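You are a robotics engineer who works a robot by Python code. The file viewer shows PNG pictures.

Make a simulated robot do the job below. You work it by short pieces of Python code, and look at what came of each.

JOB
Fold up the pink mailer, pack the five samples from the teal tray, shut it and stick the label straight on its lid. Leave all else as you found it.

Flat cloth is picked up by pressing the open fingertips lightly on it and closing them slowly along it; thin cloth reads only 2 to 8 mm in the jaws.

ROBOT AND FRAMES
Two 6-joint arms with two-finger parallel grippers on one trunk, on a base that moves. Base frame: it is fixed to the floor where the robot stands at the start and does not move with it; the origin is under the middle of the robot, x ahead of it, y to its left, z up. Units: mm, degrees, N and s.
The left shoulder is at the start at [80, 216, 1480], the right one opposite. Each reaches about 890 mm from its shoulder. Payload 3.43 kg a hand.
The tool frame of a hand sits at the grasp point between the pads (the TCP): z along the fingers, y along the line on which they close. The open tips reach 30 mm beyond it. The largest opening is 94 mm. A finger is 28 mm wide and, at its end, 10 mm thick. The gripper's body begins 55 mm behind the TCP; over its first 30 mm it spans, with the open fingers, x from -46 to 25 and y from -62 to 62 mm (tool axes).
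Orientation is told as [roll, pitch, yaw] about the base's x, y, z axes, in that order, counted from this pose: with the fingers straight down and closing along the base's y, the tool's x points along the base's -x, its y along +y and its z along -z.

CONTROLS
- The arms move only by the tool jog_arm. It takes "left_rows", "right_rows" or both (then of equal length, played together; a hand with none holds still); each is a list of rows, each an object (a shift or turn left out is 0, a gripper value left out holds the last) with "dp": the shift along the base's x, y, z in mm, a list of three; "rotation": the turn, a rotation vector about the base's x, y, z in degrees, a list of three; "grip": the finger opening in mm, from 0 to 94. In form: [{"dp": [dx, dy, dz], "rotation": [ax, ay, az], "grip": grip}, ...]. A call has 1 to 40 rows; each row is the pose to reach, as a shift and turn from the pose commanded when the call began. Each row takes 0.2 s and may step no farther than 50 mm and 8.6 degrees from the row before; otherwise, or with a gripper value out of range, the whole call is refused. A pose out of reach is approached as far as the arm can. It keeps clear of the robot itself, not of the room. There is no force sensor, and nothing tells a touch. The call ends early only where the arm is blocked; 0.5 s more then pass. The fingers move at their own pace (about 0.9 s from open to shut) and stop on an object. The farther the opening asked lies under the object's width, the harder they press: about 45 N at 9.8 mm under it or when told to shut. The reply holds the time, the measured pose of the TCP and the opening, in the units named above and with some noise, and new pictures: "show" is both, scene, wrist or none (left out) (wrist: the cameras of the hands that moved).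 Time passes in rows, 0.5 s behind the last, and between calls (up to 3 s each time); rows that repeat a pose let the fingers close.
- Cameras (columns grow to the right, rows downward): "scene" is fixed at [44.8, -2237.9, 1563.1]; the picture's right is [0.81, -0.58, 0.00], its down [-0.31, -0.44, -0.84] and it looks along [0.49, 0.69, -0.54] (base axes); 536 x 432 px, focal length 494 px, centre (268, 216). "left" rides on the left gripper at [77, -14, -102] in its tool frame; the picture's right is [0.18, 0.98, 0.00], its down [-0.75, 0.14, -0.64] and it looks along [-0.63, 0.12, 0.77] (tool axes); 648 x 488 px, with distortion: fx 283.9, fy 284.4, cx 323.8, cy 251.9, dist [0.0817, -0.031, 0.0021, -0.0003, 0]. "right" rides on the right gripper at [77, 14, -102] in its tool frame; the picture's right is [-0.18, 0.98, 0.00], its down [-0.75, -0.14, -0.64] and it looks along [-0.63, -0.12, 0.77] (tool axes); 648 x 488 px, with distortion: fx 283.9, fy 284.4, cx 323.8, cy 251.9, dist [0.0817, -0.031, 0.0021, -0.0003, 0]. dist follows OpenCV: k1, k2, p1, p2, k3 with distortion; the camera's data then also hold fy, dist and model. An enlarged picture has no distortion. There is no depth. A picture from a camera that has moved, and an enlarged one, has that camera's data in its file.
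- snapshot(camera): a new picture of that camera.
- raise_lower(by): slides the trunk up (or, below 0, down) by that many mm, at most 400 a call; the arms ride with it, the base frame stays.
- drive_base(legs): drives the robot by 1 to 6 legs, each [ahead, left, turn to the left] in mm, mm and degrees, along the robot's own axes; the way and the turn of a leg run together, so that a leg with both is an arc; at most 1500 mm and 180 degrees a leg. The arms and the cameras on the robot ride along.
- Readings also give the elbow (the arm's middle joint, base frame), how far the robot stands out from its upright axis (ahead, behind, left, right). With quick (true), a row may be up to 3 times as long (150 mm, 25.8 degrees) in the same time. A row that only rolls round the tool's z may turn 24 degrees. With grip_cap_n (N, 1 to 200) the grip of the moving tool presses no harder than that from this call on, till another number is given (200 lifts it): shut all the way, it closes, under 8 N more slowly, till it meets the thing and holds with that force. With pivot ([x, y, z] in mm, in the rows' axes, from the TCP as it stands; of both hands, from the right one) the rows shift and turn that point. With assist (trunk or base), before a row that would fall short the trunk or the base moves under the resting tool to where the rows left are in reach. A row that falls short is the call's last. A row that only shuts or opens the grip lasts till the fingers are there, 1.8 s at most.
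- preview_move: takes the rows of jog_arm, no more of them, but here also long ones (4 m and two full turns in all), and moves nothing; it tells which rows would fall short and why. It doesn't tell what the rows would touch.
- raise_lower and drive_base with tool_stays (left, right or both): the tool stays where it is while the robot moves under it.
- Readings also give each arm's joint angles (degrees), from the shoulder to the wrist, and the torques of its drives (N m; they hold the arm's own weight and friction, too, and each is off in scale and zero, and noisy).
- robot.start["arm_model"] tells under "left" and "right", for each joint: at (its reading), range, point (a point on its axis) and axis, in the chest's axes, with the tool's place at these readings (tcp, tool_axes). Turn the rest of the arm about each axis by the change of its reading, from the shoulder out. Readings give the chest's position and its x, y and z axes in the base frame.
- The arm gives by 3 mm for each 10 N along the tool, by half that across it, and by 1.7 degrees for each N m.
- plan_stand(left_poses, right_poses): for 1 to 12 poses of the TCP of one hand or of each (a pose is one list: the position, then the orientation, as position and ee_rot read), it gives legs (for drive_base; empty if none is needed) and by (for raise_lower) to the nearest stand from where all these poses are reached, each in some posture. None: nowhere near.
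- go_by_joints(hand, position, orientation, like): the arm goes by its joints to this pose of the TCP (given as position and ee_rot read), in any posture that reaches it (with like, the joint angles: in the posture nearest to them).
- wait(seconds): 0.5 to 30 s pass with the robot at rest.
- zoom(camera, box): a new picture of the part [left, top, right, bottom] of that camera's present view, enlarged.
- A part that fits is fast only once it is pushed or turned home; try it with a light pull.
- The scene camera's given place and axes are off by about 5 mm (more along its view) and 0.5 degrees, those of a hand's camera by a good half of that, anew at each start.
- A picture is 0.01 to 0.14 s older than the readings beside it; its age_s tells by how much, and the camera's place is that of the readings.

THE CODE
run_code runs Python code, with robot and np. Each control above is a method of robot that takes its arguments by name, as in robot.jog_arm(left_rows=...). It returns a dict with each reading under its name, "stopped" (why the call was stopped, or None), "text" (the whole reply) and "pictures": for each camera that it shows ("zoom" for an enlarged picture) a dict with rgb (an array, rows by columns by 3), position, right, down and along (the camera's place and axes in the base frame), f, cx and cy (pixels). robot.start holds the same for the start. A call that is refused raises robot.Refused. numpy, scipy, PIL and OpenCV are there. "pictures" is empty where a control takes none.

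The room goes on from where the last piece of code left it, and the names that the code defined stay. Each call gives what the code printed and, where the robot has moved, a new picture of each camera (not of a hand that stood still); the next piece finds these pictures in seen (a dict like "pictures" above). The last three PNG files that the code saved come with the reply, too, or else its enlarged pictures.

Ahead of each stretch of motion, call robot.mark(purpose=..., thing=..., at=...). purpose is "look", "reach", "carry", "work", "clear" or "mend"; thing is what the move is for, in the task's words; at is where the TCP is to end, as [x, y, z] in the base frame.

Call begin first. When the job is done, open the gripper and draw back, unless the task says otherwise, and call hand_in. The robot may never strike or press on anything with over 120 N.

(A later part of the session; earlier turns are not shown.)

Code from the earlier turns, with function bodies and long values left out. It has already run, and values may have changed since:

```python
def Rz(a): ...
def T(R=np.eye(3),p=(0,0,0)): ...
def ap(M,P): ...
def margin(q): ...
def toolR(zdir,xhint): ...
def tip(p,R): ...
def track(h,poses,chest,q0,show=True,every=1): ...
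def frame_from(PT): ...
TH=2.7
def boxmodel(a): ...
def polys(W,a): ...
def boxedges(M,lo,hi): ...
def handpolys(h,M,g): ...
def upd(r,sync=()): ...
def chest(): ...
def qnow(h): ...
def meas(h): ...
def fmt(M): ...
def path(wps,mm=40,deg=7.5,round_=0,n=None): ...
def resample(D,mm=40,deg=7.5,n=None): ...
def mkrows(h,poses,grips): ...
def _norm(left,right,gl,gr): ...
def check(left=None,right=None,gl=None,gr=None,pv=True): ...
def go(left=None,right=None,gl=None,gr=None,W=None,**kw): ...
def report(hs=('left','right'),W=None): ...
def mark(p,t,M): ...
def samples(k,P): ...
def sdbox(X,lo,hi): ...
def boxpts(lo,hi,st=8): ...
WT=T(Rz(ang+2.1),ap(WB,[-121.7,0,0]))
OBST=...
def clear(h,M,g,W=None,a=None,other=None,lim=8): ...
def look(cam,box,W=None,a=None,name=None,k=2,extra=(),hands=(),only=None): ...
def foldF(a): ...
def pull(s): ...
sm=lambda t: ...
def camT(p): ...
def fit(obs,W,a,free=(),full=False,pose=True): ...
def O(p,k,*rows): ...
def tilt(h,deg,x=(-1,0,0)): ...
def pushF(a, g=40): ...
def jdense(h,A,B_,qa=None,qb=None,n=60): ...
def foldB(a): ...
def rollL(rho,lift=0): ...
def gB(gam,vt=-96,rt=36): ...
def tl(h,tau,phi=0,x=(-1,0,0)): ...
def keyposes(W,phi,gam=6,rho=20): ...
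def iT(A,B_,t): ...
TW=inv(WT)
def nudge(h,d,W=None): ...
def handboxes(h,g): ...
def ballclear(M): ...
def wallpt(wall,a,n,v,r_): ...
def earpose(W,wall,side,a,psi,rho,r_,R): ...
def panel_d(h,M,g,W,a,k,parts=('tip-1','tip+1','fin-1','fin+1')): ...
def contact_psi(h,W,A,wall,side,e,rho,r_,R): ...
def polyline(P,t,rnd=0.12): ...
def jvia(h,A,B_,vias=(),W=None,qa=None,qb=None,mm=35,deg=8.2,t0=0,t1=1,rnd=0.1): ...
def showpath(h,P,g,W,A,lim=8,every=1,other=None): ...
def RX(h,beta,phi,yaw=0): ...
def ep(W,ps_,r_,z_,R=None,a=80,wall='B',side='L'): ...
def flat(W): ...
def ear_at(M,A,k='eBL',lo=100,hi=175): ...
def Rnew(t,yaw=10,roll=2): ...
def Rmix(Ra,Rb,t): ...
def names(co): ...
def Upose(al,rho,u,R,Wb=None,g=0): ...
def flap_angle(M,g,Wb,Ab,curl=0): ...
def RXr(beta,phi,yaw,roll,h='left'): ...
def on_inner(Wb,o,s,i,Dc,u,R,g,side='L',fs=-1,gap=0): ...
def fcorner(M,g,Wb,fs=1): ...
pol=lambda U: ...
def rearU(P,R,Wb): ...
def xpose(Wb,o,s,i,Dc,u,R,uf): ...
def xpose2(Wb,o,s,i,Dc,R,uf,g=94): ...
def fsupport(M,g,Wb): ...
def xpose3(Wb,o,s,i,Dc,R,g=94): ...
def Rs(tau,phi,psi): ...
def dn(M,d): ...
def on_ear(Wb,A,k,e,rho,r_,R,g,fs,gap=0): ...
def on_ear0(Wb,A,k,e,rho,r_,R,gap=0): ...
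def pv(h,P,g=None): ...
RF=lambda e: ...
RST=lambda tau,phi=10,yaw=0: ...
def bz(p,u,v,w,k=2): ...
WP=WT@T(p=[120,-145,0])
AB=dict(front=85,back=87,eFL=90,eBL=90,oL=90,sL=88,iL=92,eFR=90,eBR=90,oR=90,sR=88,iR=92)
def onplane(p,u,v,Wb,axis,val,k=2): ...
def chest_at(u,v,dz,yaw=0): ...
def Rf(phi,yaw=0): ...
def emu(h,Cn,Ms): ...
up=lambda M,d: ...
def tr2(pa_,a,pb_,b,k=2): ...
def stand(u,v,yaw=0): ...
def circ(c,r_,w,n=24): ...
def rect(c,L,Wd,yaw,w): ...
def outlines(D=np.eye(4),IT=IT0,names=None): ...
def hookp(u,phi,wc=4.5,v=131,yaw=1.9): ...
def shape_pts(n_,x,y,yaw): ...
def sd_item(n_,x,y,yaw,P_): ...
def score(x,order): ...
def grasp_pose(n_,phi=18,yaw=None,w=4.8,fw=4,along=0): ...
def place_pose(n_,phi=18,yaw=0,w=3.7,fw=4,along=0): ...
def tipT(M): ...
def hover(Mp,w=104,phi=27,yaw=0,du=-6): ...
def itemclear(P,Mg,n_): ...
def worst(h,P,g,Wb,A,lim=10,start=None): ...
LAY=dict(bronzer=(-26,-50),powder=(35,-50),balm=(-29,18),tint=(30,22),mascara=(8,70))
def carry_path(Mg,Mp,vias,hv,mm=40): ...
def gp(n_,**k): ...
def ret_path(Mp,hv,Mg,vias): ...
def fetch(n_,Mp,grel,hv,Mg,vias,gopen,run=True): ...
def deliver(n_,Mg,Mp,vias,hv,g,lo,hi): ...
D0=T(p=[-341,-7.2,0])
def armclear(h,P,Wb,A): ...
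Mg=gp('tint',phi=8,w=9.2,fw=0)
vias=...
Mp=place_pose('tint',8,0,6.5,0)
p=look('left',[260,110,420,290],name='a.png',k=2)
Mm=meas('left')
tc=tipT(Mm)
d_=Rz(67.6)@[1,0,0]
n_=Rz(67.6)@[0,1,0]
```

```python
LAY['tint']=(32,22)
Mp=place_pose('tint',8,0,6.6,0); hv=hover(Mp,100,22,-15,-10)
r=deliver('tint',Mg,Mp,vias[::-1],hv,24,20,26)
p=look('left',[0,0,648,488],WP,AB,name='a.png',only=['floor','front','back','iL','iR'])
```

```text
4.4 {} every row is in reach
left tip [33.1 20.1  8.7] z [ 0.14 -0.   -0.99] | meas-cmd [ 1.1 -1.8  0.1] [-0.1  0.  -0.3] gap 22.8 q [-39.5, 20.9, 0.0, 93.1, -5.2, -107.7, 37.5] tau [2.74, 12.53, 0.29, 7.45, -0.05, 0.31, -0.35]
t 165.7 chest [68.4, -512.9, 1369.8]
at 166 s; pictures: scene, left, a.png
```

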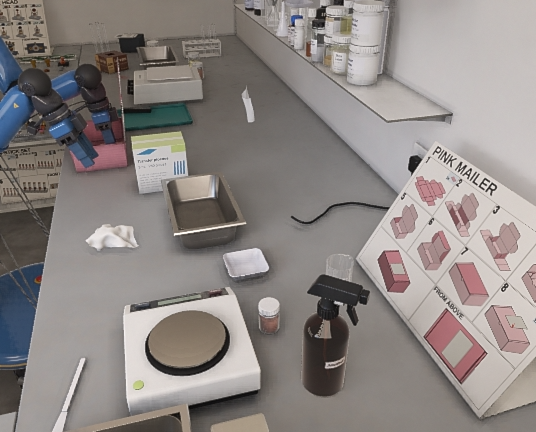

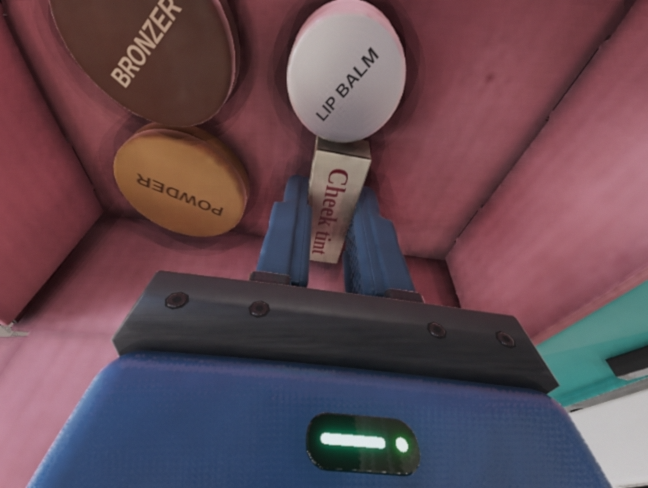

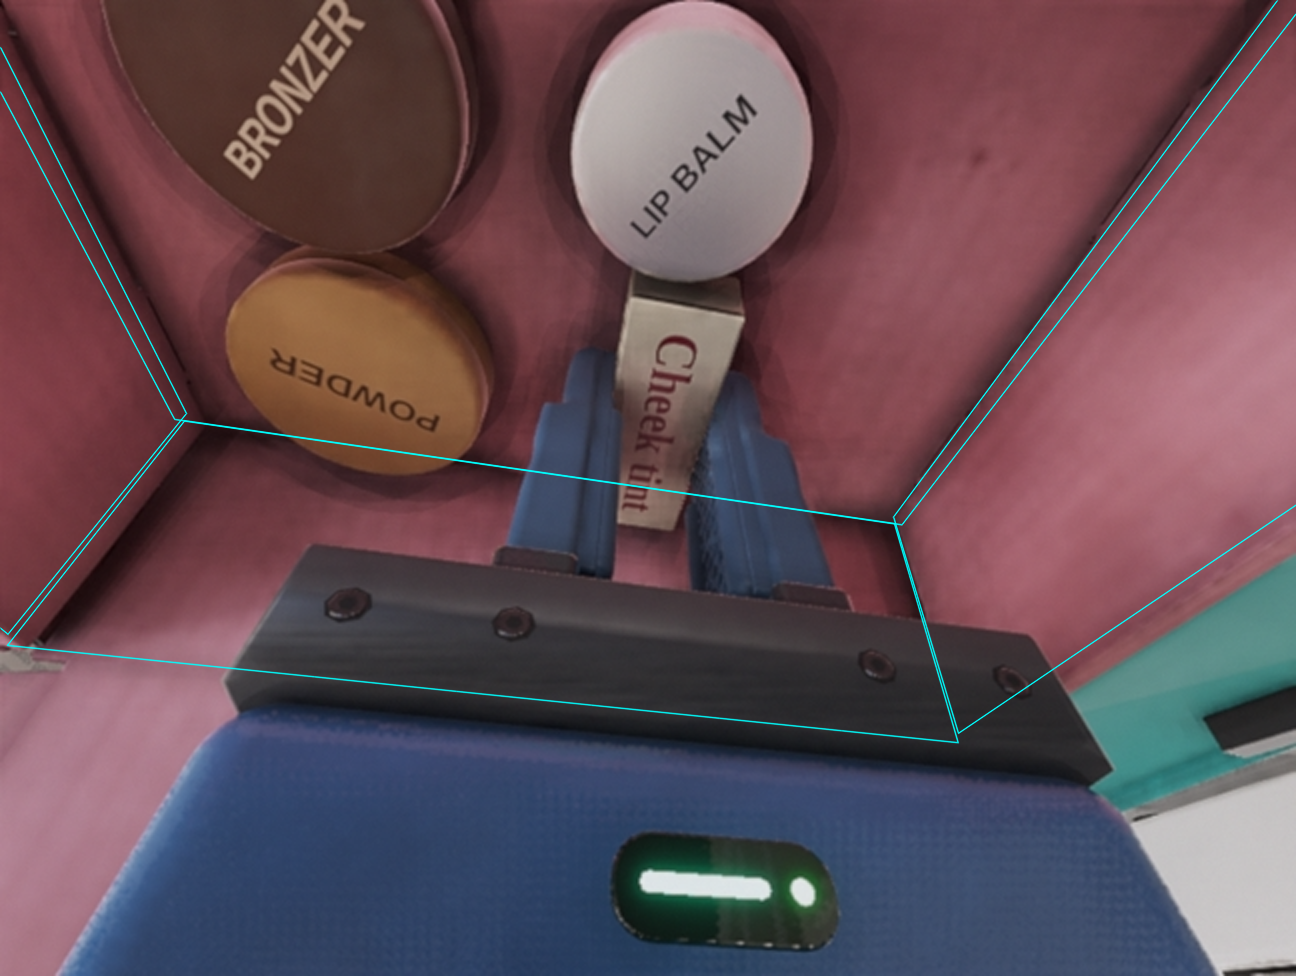

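```python
ex=outlines(D0)
p=look('left',[500,280,648,420],name='a.png',extra=ex)
p2=look('scene',[115,90,205,145],name='b.png',extra=ex)
```

```text
at 166 s; pictures: a.png, b.png
```

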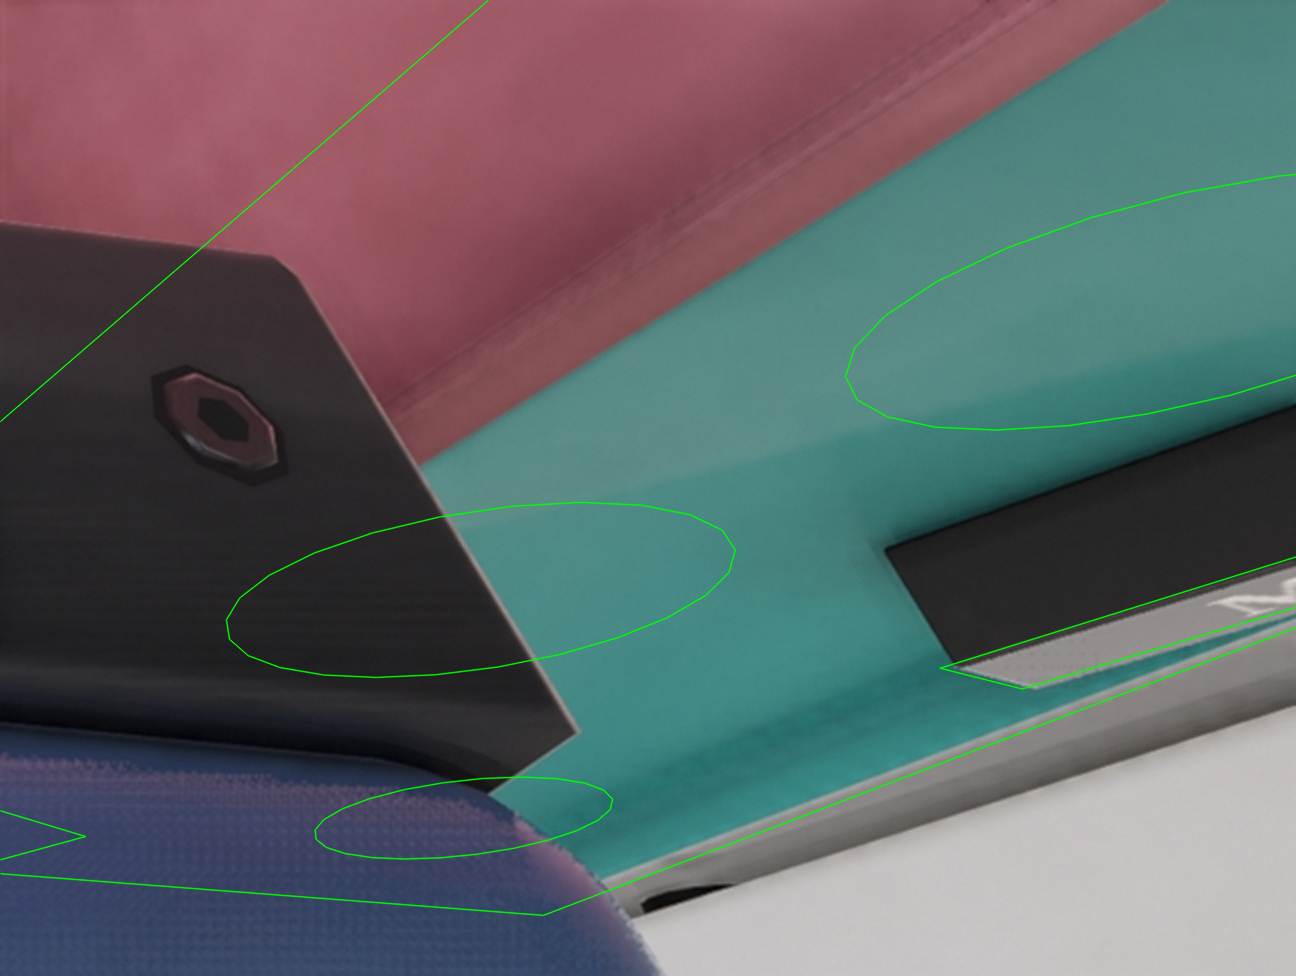

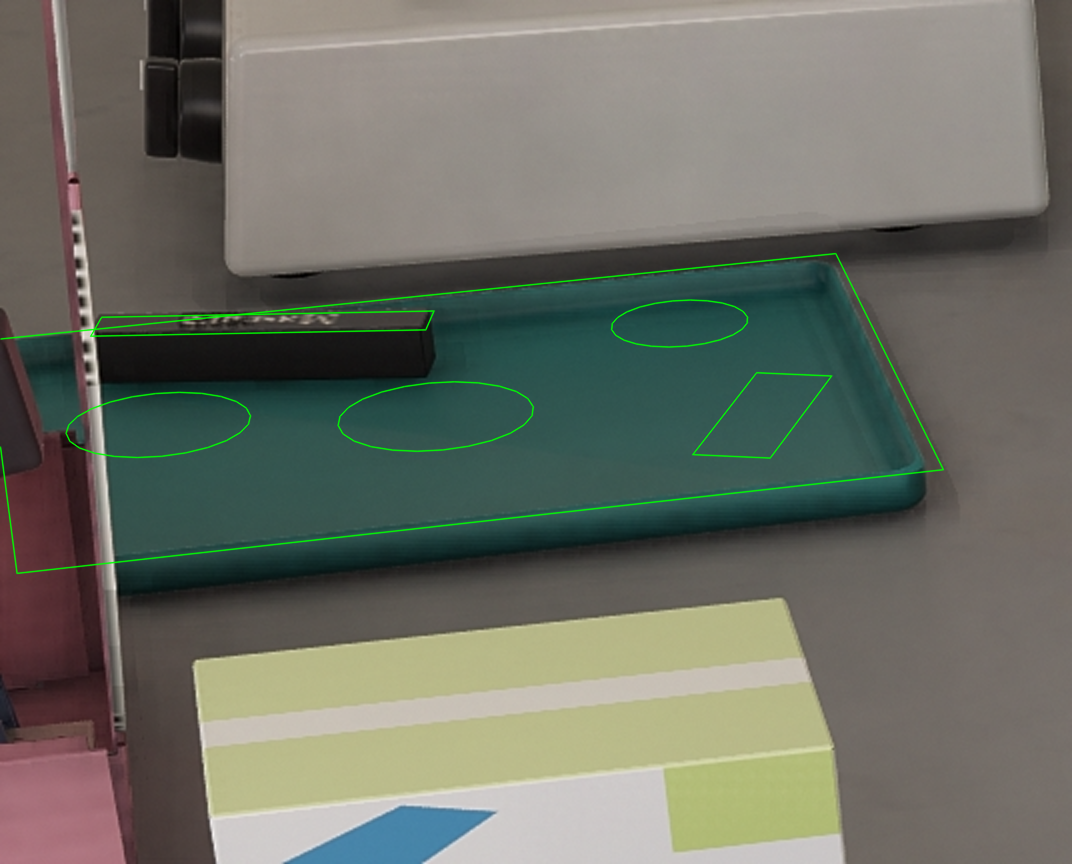

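```python
Mg=WT@T(p=[0,-0.8,0])@TW@gp('mascara',phi=8,w=9.0,fw=0,along=25); print(tipT(Mg))
for vias in ([WT@tip([128,85,103],Rf(24,-14)),WT@tip([225,165,84],Rf(14,-12.5))],
             [WT@tip([125,92,103],Rf(24,-14)),WT@tip([225,172,80],Rf(14,-12.5))]):
    P=ret_path(Mp,hv,Mg,vias); print(len(P),worst('left',P[3:],28,WP,AB,start=P[2],lim=22),pv('left',P), armclear('left',P,WP,AB))
```

```text
[270.61 195.29  10.95]
15 {'tip+1/sL': 21.6, 'tip+1/iL': 21.6, 'tip+1/oL': 21.9, 'rail/hot': 6.8} left hand would fall short: row 11 (row 11: joint 5 at its end (1 is at the shoulder); short by 10.0 mm and 1.0 degrees; another posture of the arm reaches the last pose; 39.3
15 {'tip+1/sL': 21.6, 'tip+1/iL': 21.6, 'tip+1/oL': 21.9, 'rail/hot': 6.8} every row is in reach 39.5
at 166 s; pictures: scene
```

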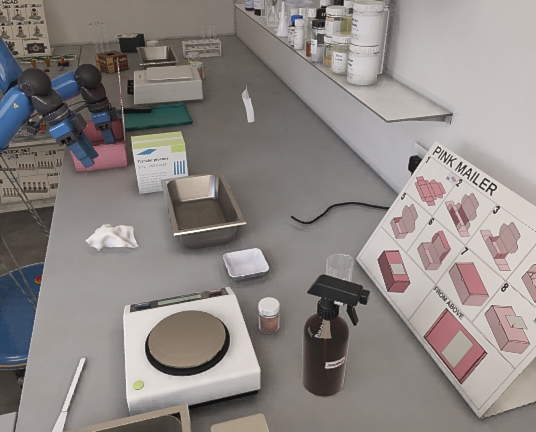

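```python
print(OBST); 
hp=[ap(WT,np.array([[200,271,w],[520,271,w]])) for w in (0,108)]+[ap(WT,np.array([[u,271,0],[u,271,108]])) for u in (200,520)]
p2=look('scene',[120,55,215,120],name='b.png',extra=hp)
```

```text
{'bench': ([0, -2000, -60], [800, 2000, 0]), 'hotplate': ([200, 300, 0], [520, 540, 108]), 'pipettes': ([220, -437, 0], [358, -346, 131]), 'hot': ([200, 271, 0], [520, 540, 108])}
at 166 s; pictures: b.png
```

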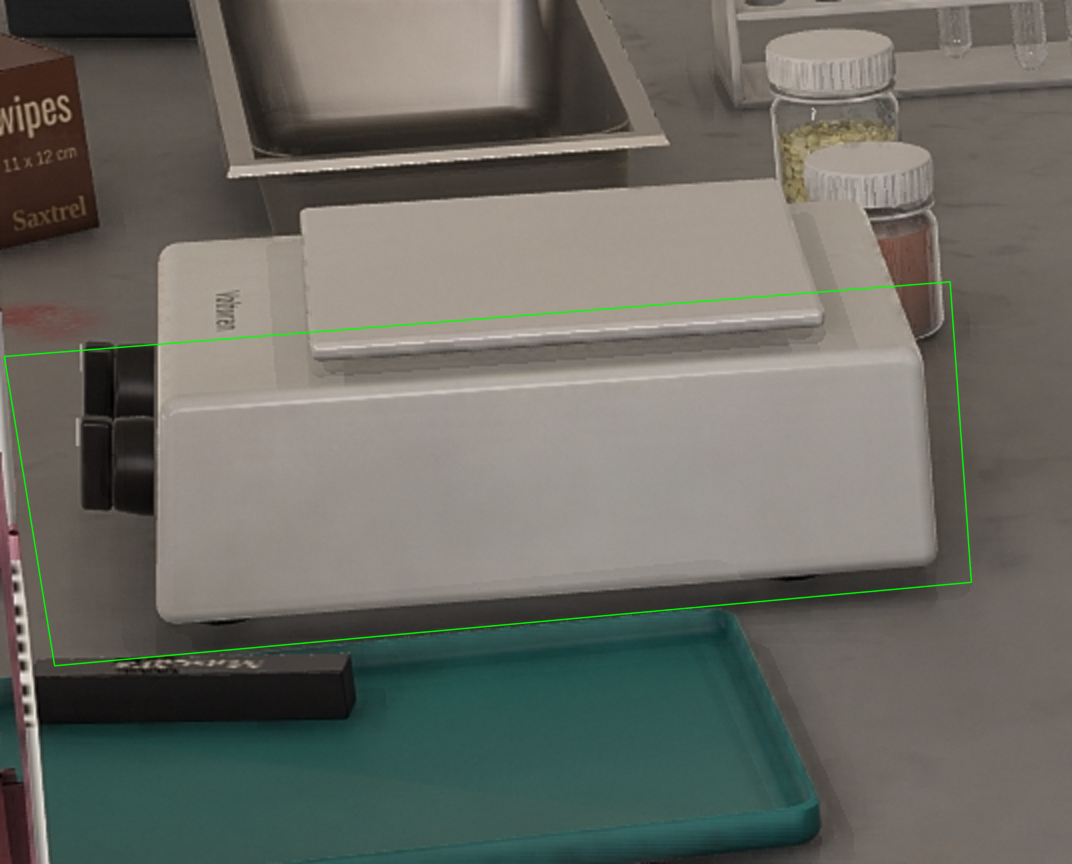

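```python
Mg=WT@T(p=[0,-0.8,0])@TW@gp('mascara',phi=14,w=8.8,fw=0,along=25)
vias=[WT@tip([125,90,103],Rf(24,-14)),WT@tip([225,170,80],Rf(18,-12.5))]
r=fetch('mascara',Mp,36,hv,Mg,vias,28)
p=look('left',[200,60,480,320],name='a.png',hands=('left',))
```

```text
{} {'rail/hot': 4.6} every row is in reach
left tip [272.  192.6  10.7] z [ 0.24 -0.06 -0.97] | meas-cmd [ 1.3 -2.6 -1.5] [-0.1 -0.2 -0.3] gap 27.9 q [4.0, 18.9, 0.0, 95.6, 4.2, -100.9, -15.4] tau [1.49, 11.23, -0.22, 8.33, -0.13, 0.44, -0.19]
t 169.9 chest [68.5, -513.2, 1369.8]
at 170 s; pictures: scene, left, a.png
```

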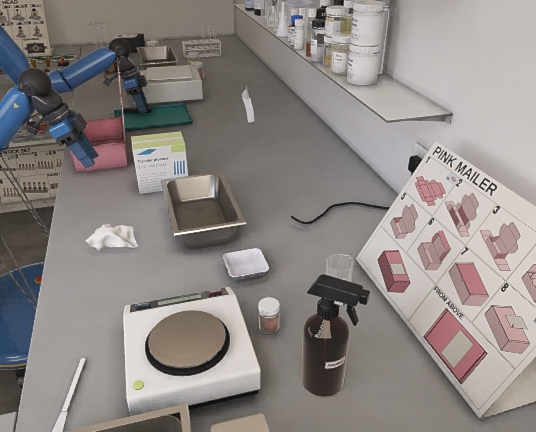

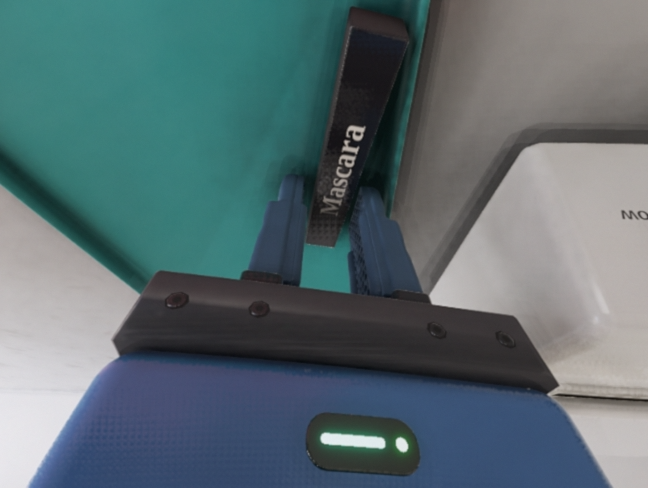

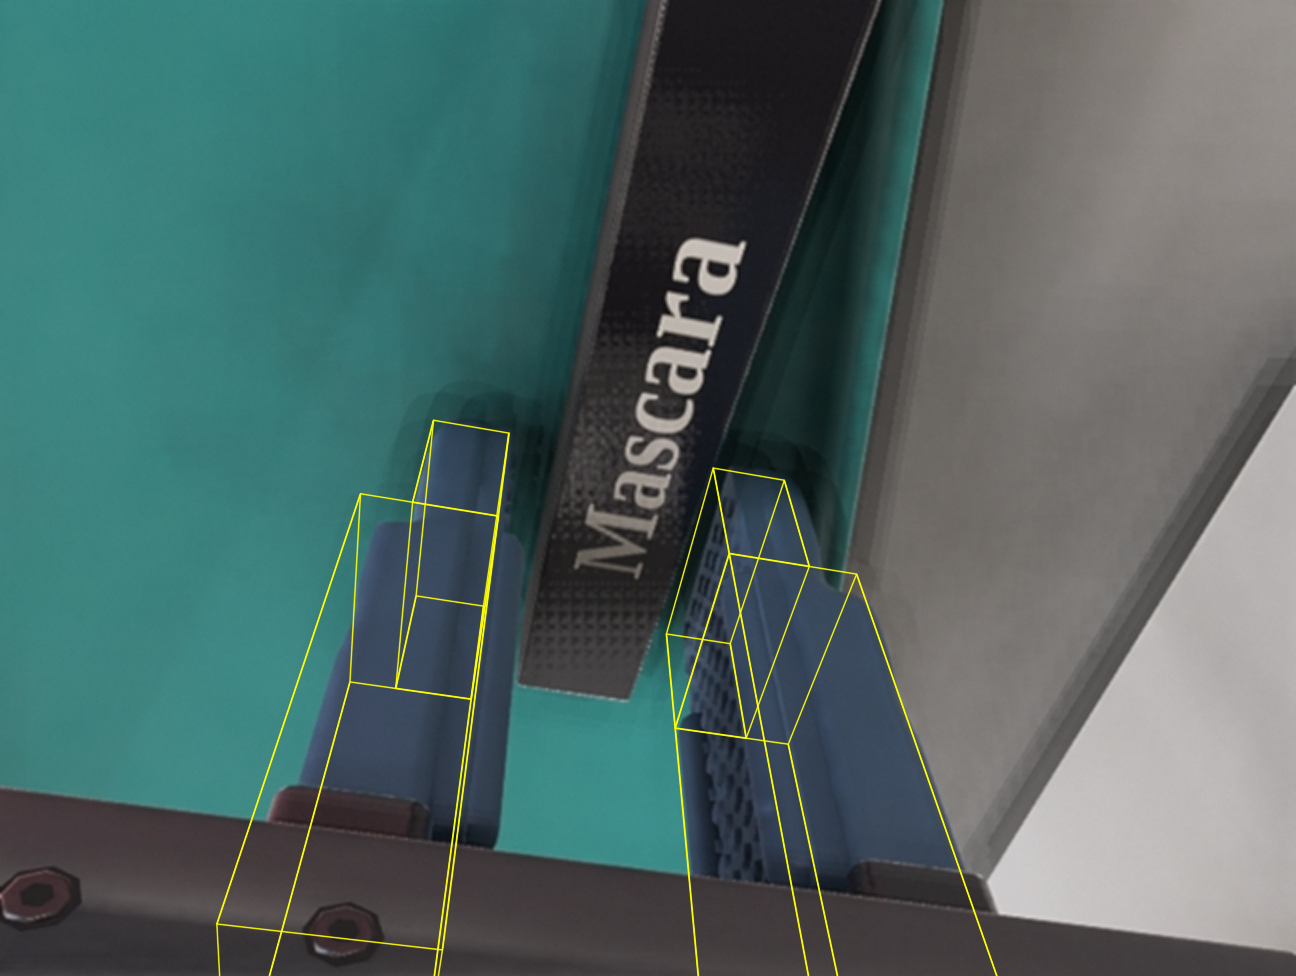

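```python
mark('reach','mascara sample',Mg)
go(left=[Mg],gl=[0],grip_cap_n=20,W=WT)
LAY['mascara']=(6,66)
Mp=place_pose('mascara',14,0,7.3,0,along=25); hv=hover(Mp,108,20,-5,0)
v2=[WT@tip([235,165,86],Rf(18,-12.5)),WT@tip([150,90,110],Rf(22,-12))]
Pc=carry_path(Mg,Mp,v2,hv)
print(itemclear(Pc,Mg,'mascara'),worst('left',Pc,17,WP,AB,start=Mg,lim=20),pv('left',Pc))
```

```text
left tip [272.4 192.5  10.8] z [ 0.24 -0.06 -0.97] | meas-cmd [ 1.8 -2.7 -1.4] [-0.1 -0.2 -0.3] gap 17.1 q [4.0, 19.0, 0.0, 95.4, 4.2, -100.9, -15.4] tau [2.08, 11.44, 0.54, 7.43, -0.13, 0.35, -0.16]
t 171.0 chest [68.3, -513.1, 1369.8]
11.5 {'rail/hot': 6.7, 'tip+1/sL': 19.7, 'tip+1/iL': 19.7, 'fin+1/sL': 14.4, 'fin+1/iL': 14.4, 'fin+1/eBL': 18.3, 'rail/oL': 13.4, 'rail/sL': 13.2, 'rail/iL': 13.2} left hand would fall short: row 6, 7, 8, 9 (row 6: joint 5 at its end (1 is at the shoulder); short by 13.0 mm and 0.0 degrees; another posture of the arm reaches the las
at 171 s; pictures: scene, left
```

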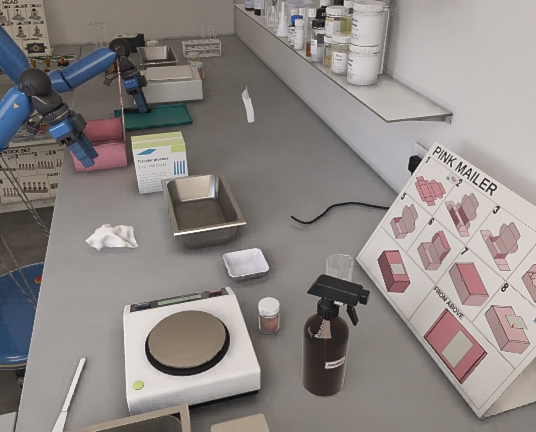

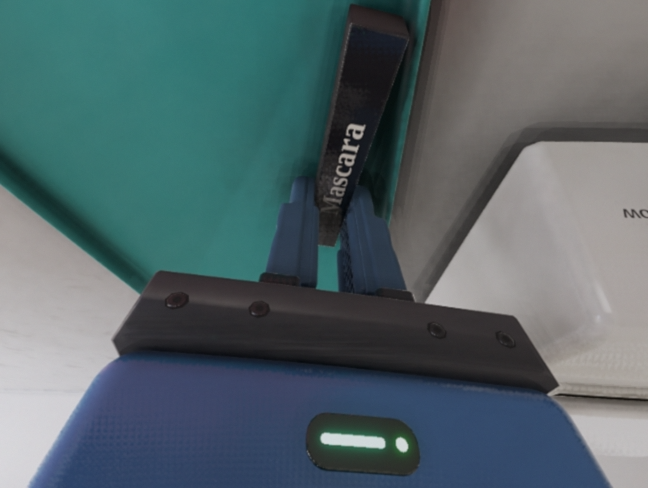

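```python
for ph,ph2,w2,u2,wh in ((26,22,105,150,108),(28,22,108,145,112),(30,24,110,150,114),(27,22,100,140,110)):
    hv=hover(Mp,wh,ph2,-5,0)
    v2=[WT@tip([232,165,80],Rf(22,-12.5)),WT@tip([u2,88,w2],Rf(ph,-12))]
    Pc=carry_path(Mg,Mp,v2,hv)
    print(itemclear(Pc,Mg,'mascara'),worst('left',Pc,17,WP,AB,start=Mg,lim=13),pv('left',Pc)[:90])
```

```text
10.9 {'rail/hot': 6.7} every row is in reach
11.5 {'rail/hot': 6.8} every row is in reach
11.5 {'rail/hot': 6.8} every row is in reach
11.5 {'rail/hot': 6.8} every row is in reach
at 171 s; pictures: scene
```

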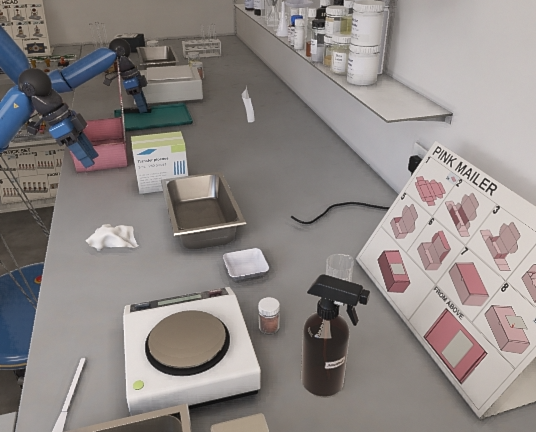

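```python
hv=hover(Mp,112,22,-5,0); v2=[WT@tip([232,165,80],Rf(22,-12.5)),WT@tip([145,88,106],Rf(27,-12))]
r=deliver('mascara',Mg,Mp,v2,hv,17,14,19)
p=look('left',[0,0,648,488],WP,AB,name='a.png',only=['floor','front','back','iL','iR'])
```

```text
11.5 {'rail/hot': 6.8} every row is in reach
left tip [32.8 65.8 11.7] z [ 0.25  0.   -0.97] | meas-cmd [ 1.7 -0.2  1. ] [ 0.1 -0.3 -0.2] gap 17.1 q [-37.1, 13.7, 0.0, 103.3, -8.9, -105.4, 33.7] tau [2.77, 9.49, 0.4, 8.43, -0.19, 0.41, -0.25]
t 174.0 chest [68.2, -513.5, 1369.8]
at 174 s; pictures: scene, left, a.png
```

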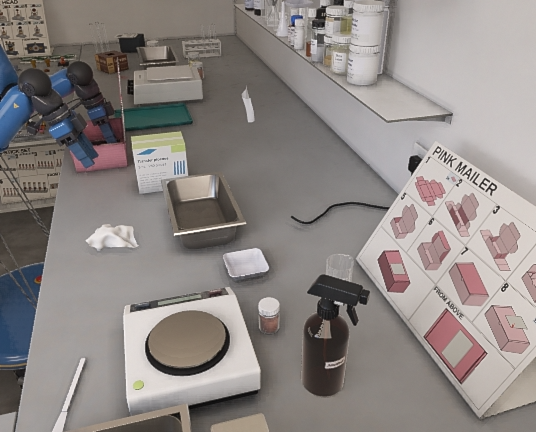

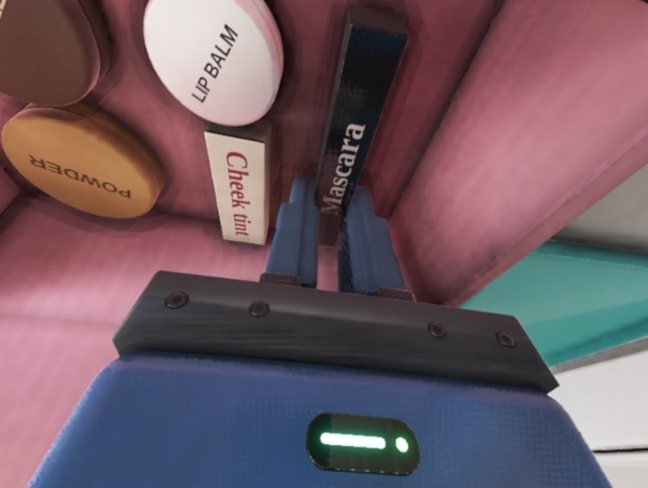

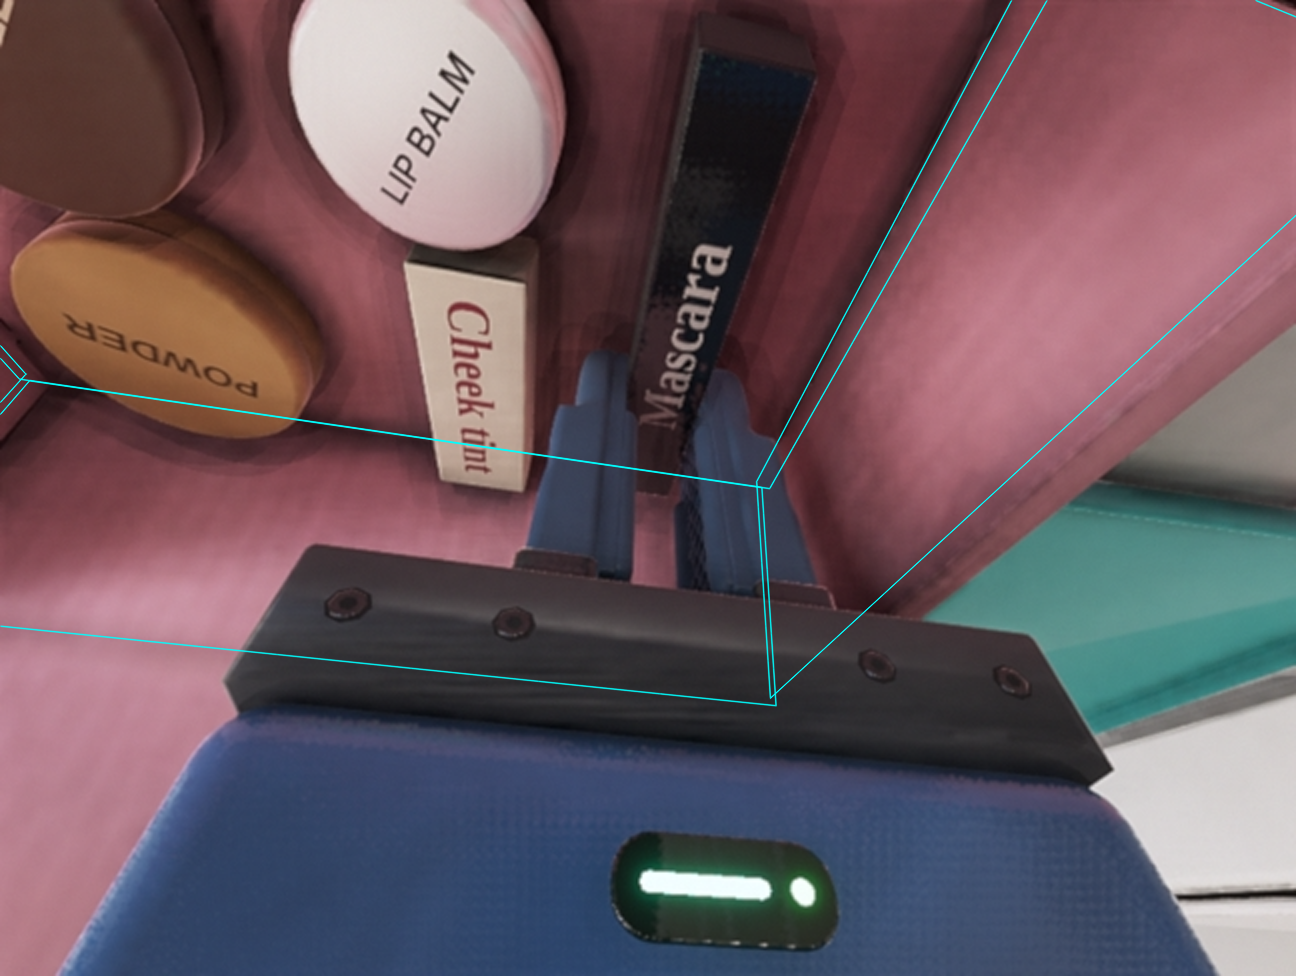

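```python
def tpath():
    A0=hookp(140,42,8,v=122.5); A1=hookp(160,43,6.5,v=123.5); 
    P1=path([Mp,up(Mp,42),hover(Mp,102,23,-3,0),WT@tip([135,40,100],Rf(33,0)),WT@tip([132,115,58],Rf(40,1.9)),A0,A1],mm=40,deg=7,round_=20)
    P2=path([A1,hookp(330,46,7,v=127.5),hookp(500,48,7.5,v=131.5)],mm=24,deg=5)
    return P1,P2
P1,P2=tpath()
g1=[30]*4+[45,60,75,90,94]
print(len(P1),len(P2)); 
showpath('left',P1,g1[1:],WP,AB,lim=14); print(worst('left',P2,94,WP,AB,start=P1[-1],lim=25), armclear('left',P1+P2,WP,AB))
print(pv('left',P1+P2)); check(left=P1+P2,pv=False)
```

```text
9 15
0 [31. 66. 50.] {'fin+1/eBL': 12.2, 'fin+1/sL': 8.1, 'fin+1/iL': 8.1}
1 [31. 67. 87.] {}
2 [ 27.  96. 101.] {}
3 [ 22. 135. 101.] {}
4 [ 17. 174. 100.] {}
5 [ 14. 210.  86.] {}
6 [ 13. 243.  67.] {}
7 [ 21. 264.  38.] {}
8 [ 50. 269.  16.] {'tip-1/bench': 6.5, 'tip+1/bench': 6.5}
{'fin-1/bench': 22.2, 'fin+1/bench': 22.2, 'cam/bench': 21.1} 50.0
every row is in reach
left 24 rows; margin 2 maxstep [ 6.  6.  9.  4. 11.  3.] err 0.0 end [ -5.  40.  49.  -8. -42.  11.]
at 174 s; pictures: scene
```

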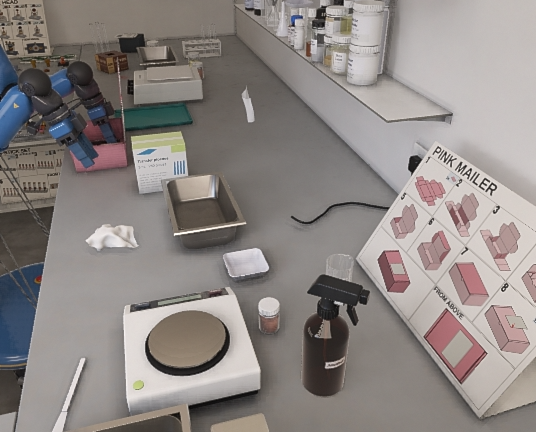

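```python
A0=hookp(148,42,7,v=123)
P1=path([Mp,up(Mp,42),hover(Mp,102,23,-3,0),WT@tip([135,40,100],Rf(33,0)),WT@tip([135,115,56],Rf(40,1.9)),up(A0,10)],mm=40,deg=7,round_=20)+[A0]
print(pv('left',P1))
mark('reach','teal tray',A0)
r=go(left=[Mp]+P1,gl=[28,28,28,28,50,72,94],W=WT)
p=look('left',[0,0,648,488],name='a.png',extra=outlines(D0,names=[]),hands=('left',))
```

```text
every row is in reach
left tip [158.8 123.6  14.6] z [ 0.67  0.02 -0.75] | meas-cmd [ 0.5  0.3 -1.7] [-0.2  0.3  0.1] gap 94.1 q [-13.0, -15.3, 0.0, 126.2, -10.4, -70.5, 15.0] tau [1.41, 3.68, 0.08, 9.03, -0.33, 0.68, -0.16]
t 177.1 chest [68.2, -513.0, 1369.8]
at 177 s; pictures: scene, left, a.png
```

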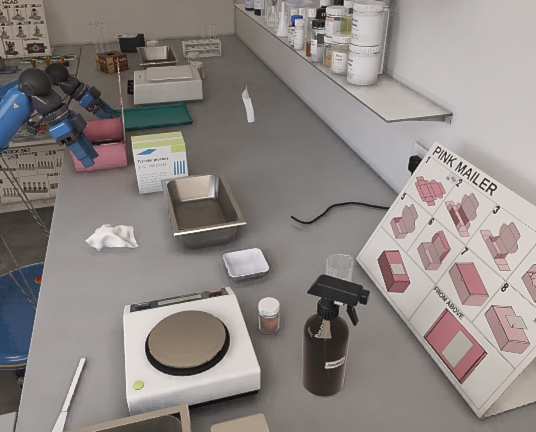

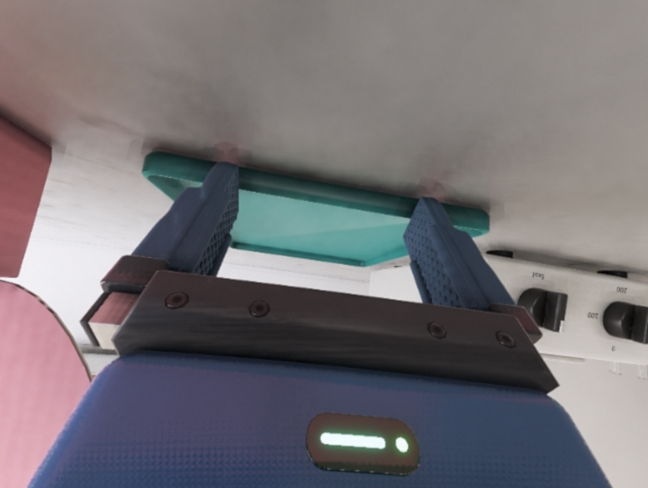

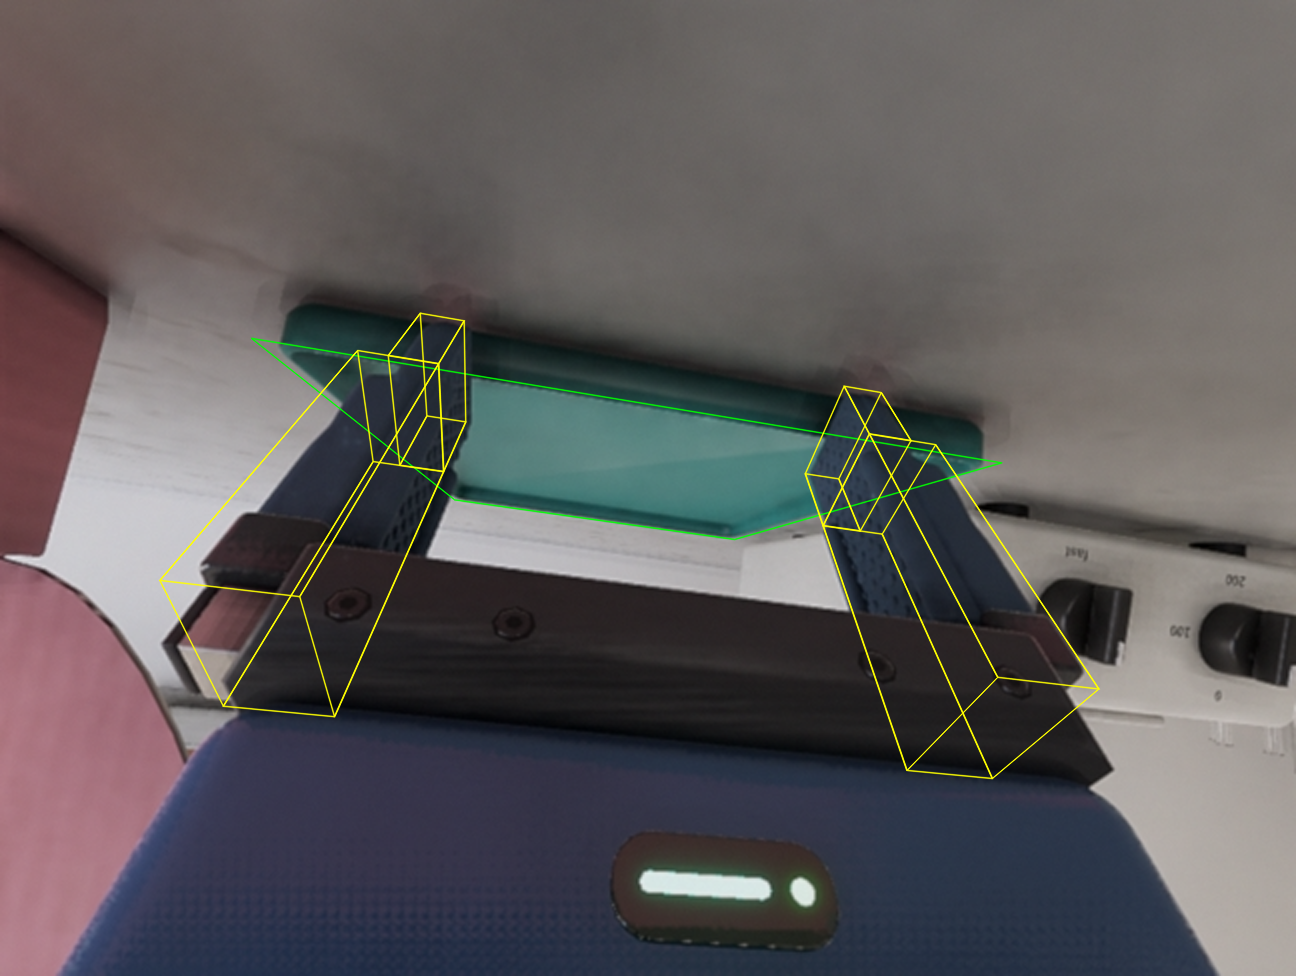

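```python
pa=look('left',[0,90,200,488],WP,AB,name='b.png',only=['dL','oL','lid','back'])
P2=path([A0,hookp(175,43,7,v=124),hookp(330,46,7.3,v=127.5),hookp(490,48,7.8,v=131.3)],mm=24,deg=5)+[hookp(499,48,7.8,v=131.5)]
t_=pv('left',P2); print(t_)
if 'every' in t_:
    mark('carry','teal tray',P2[-1])
    r=go(left=P2,W=WT)
    p2=look('scene',[140,85,240,150],name='a.png',extra=outlines(np.eye(4),names=[]))
```

```text
every row is in reach
left tip [509.1 132.1  17.6] z [ 0.74  0.02 -0.67] | meas-cmd [ 0.8  0.3 -0.5] [-0.1  0.2 -0.1] gap 94.1 q [-4.8, 40.1, 0.0, 49.0, -7.4, -41.7, 10.2] tau [2.83, 16.01, 0.42, 7.01, -0.11, 0.75, -0.3]
t 180.6 chest [68.4, -513.3, 1369.8]
at 181 s; pictures: scene, left, b.png, a.png
```

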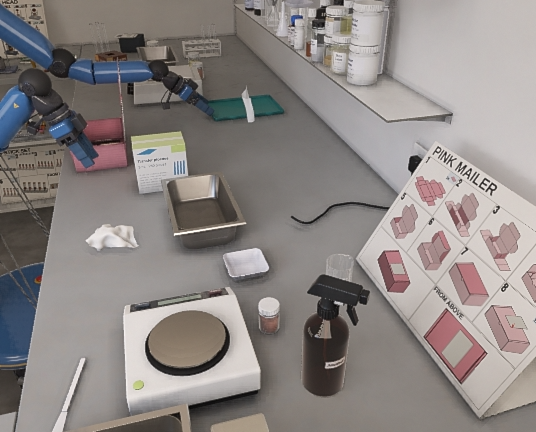

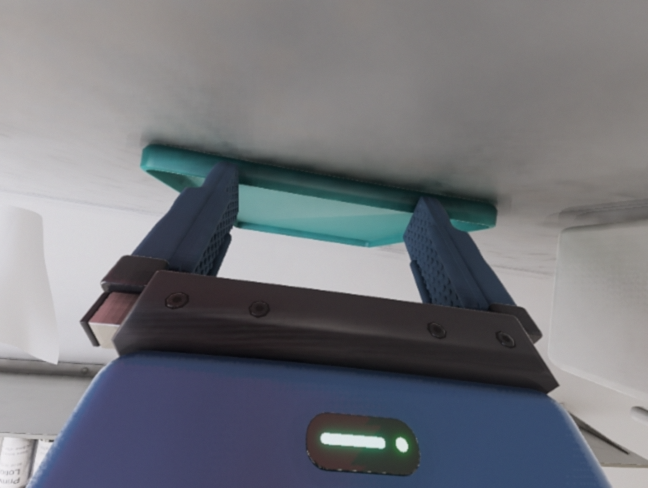

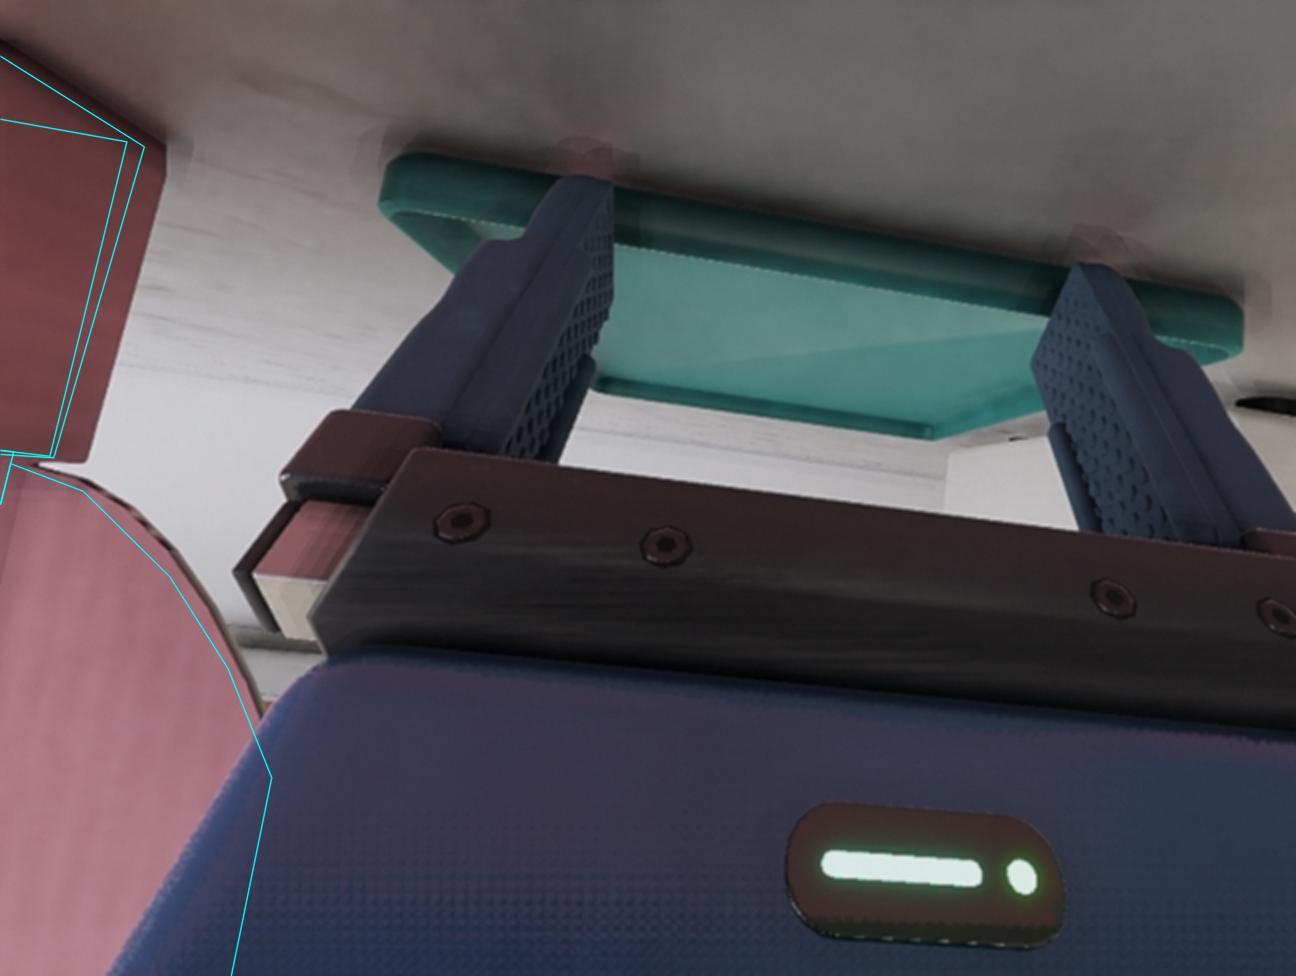

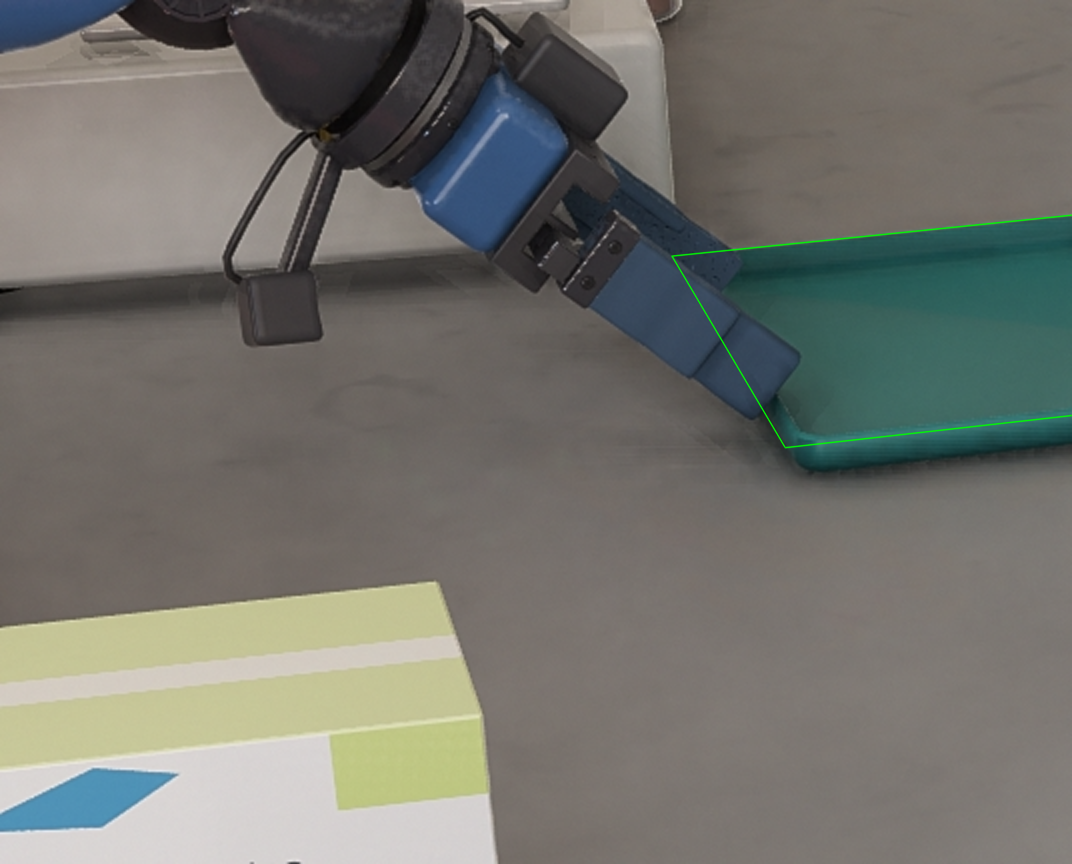

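```python
def flap_pose(sg,A,W,s=105,d=30,phir=25,cam=1):
    Mk=boxmodel(A)['d'+('L' if sg>0 else 'R')][0]
    es=np.array([1.,0,0]); ed=np.array([0,sg*1.,0]); c,s_=np.cos(np.radians(phir)),np.sin(np.radians(phir))
    z=-(c*es+s_*ed); x=cam*(c*ed-s_*es)
    return W@Mk@tip([142.5+s,sg*(103.5+d),TH/2],toolR(z,x))
def tuck_pose(sg,A,W,d=40,dep=16,tilt=0,cam=1):
    Mk=boxmodel(A)['tuck'][0]; es=np.array([1.,0,0]); ev=np.array([0,sg*1.,0]); c,s_=np.cos(np.radians(tilt)),np.sin(np.radians(tilt))
    z=-(c*ev-s_*es); x=cam*(c*es+s_*ev)
    return W@Mk@tip([283+d,sg*(99-dep),TH/2],toolR(z,x))
def AA(**k):
    a=dict(AB); a.update(k)
    if 'al' in a: a['dL']=a['dR']=a.pop('al')
    return a
seq=[(0,0),(30,0),(60,0),(95,0),(95,20),(95,40),(95,58)]
def solve_all(h,Cn,Ms,seeds=None):
    best=None
    for q0 in ([0,30,60,0,-60,0],[0,30,60,0,-60,90],[0,30,60,0,-60,-90],[0,30,60,90,60,0],[0,30,60,-90,60,0],[0,30,60,0,60,0],[0,30,60,0,-60,160],[0,30,60,0,-60,-160]):
        t=track(h,Ms,Cn,np.array(q0,float),False); m=min(margin(q) if e<1 else -50-e for q,e in t)
        if best is None or m>best[0]: best=(m,[np.round(q).astype(int) for q,e in t])
    return best
for ub,dz in ((-320,0),(-400,0),(-450,0),(-400,-110),(-450,-110)):
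  for vb in (-42,-145):
    Cn=chest_at(ub,vb,dz)
    for h,sg in (('left',1),('right',-1)):
        m,Q=solve_all(h,Cn,[flap_pose(sg,AA(al=a,lid=t),WP) for a,t in seq])
        print(ub,vb,dz,h,round(m),Q[0],Q[3],Q[-1])
```

```text
-320 -42 0 left -1 [ -11   22   99   28 -116  -65] [ -35   13  114  -15 -109   33] [-66 -16  99 -82 -67  97]
-320 -42 0 right -11 [  15   23   97   29 -126  -88] [  -4    3  127   -4 -108    7] [ -11  -38  112 -113  -14  120]
-320 -145 0 left -7 [   2   21  101   30 -122  -76] [ -21    6  123  -10 -109   21] [-51 -29 108 -86 -52 101]
-320 -145 0 right -7 [   2   21  101   30 -122  -76] [ -21    6  123  -10 -109   21] [-51 -29 108 -86 -52 101]
-400 -42 0 left 6 [  -9   34   79   27 -109  -70] [ -29   23   99  -13 -103   29] [-51  -9  93 -82 -53  94]
-400 -42 0 right -3 [  13   35   77   27 -118  -90] [  -3   14  112   -3 -104    6] [ -6 -26 106 -87  -8  93]
-400 -145 0 left 0 [   2   33   81   28 -115  -80] [ -17   17  108   -9 -104   18] [-34 -20 102 -84 -36  94]
-400 -145 0 right 0 [   2   33   81   28 -115  -80] [ -17   17  108   -9 -104   18] [-34 -20 102 -84 -36  94]
-450 -42 0 left 12 [  -8   43   63   26 -103  -74] [-27  29  88 -12 -98  28] [-44  -4  88 -82 -46  92]
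-450 -42 0 right 4 [  12   44   61   26 -111  -93] [  -3   21  101   -3 -101    6] [ -5 -18 101 -68  -8  73]
-450 -145 0 left 7 [   2   41   65   26 -108  -83] [ -15   24   97   -8 -100   17] [-28 -14  97 -81 -30  89]
-450 -145 0 right 7 [   2   41   65   26 -108  -83] [ -15   24   98   -8 -100   17] [-28 -14  97 -81 -30  89]
-400 -42 -110 left -8 [  -9   41   87   30 -123  -62] [ -29   32  106  -14 -119   25] [-51 -10 114 -69 -58  71]
-400 -42 -110 right -16 [  13   42   85   32 -131  -81] [  -3   25  119   -4 -122    5] [ -6 -28 127 -24 -21  28]
-400 -145 -110 left -13 [   2   40   89   32 -128  -71] [ -17   27  115  -10 -122   15] [-34 -22 123 -60 -42  64]
-400 -145 -110 right -13 [   2   40   89   32 -128  -71] [ -17   27  115  -10 -122   15] [-34 -22 123 -60 -42  64]
-450 -42 -110 left -2 [  -8   49   72   28 -117  -67] [ -27   37   96  -13 -114   24] [-44  -5 109 -65 -52  67]
-450 -42 -110 right -9 [  12   50   70   29 -124  -85] [  -3   31  108   -3 -117    5] [ -5 -20 122 -18 -23  22]
-450 -145 -110 left -7 [   2   48   74   30 -122  -75] [ -15   33  105   -9 -117   15] [-28 -15 118 -54 -38  57]
-450 -145 -110 right -7 [   2   48   74   30 -122  -75] [ -15   33  105   -9 -117   15] [-28 -15 118 -53 -38  57]
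at 181 s; pictures: none, as the robot has not moved
```

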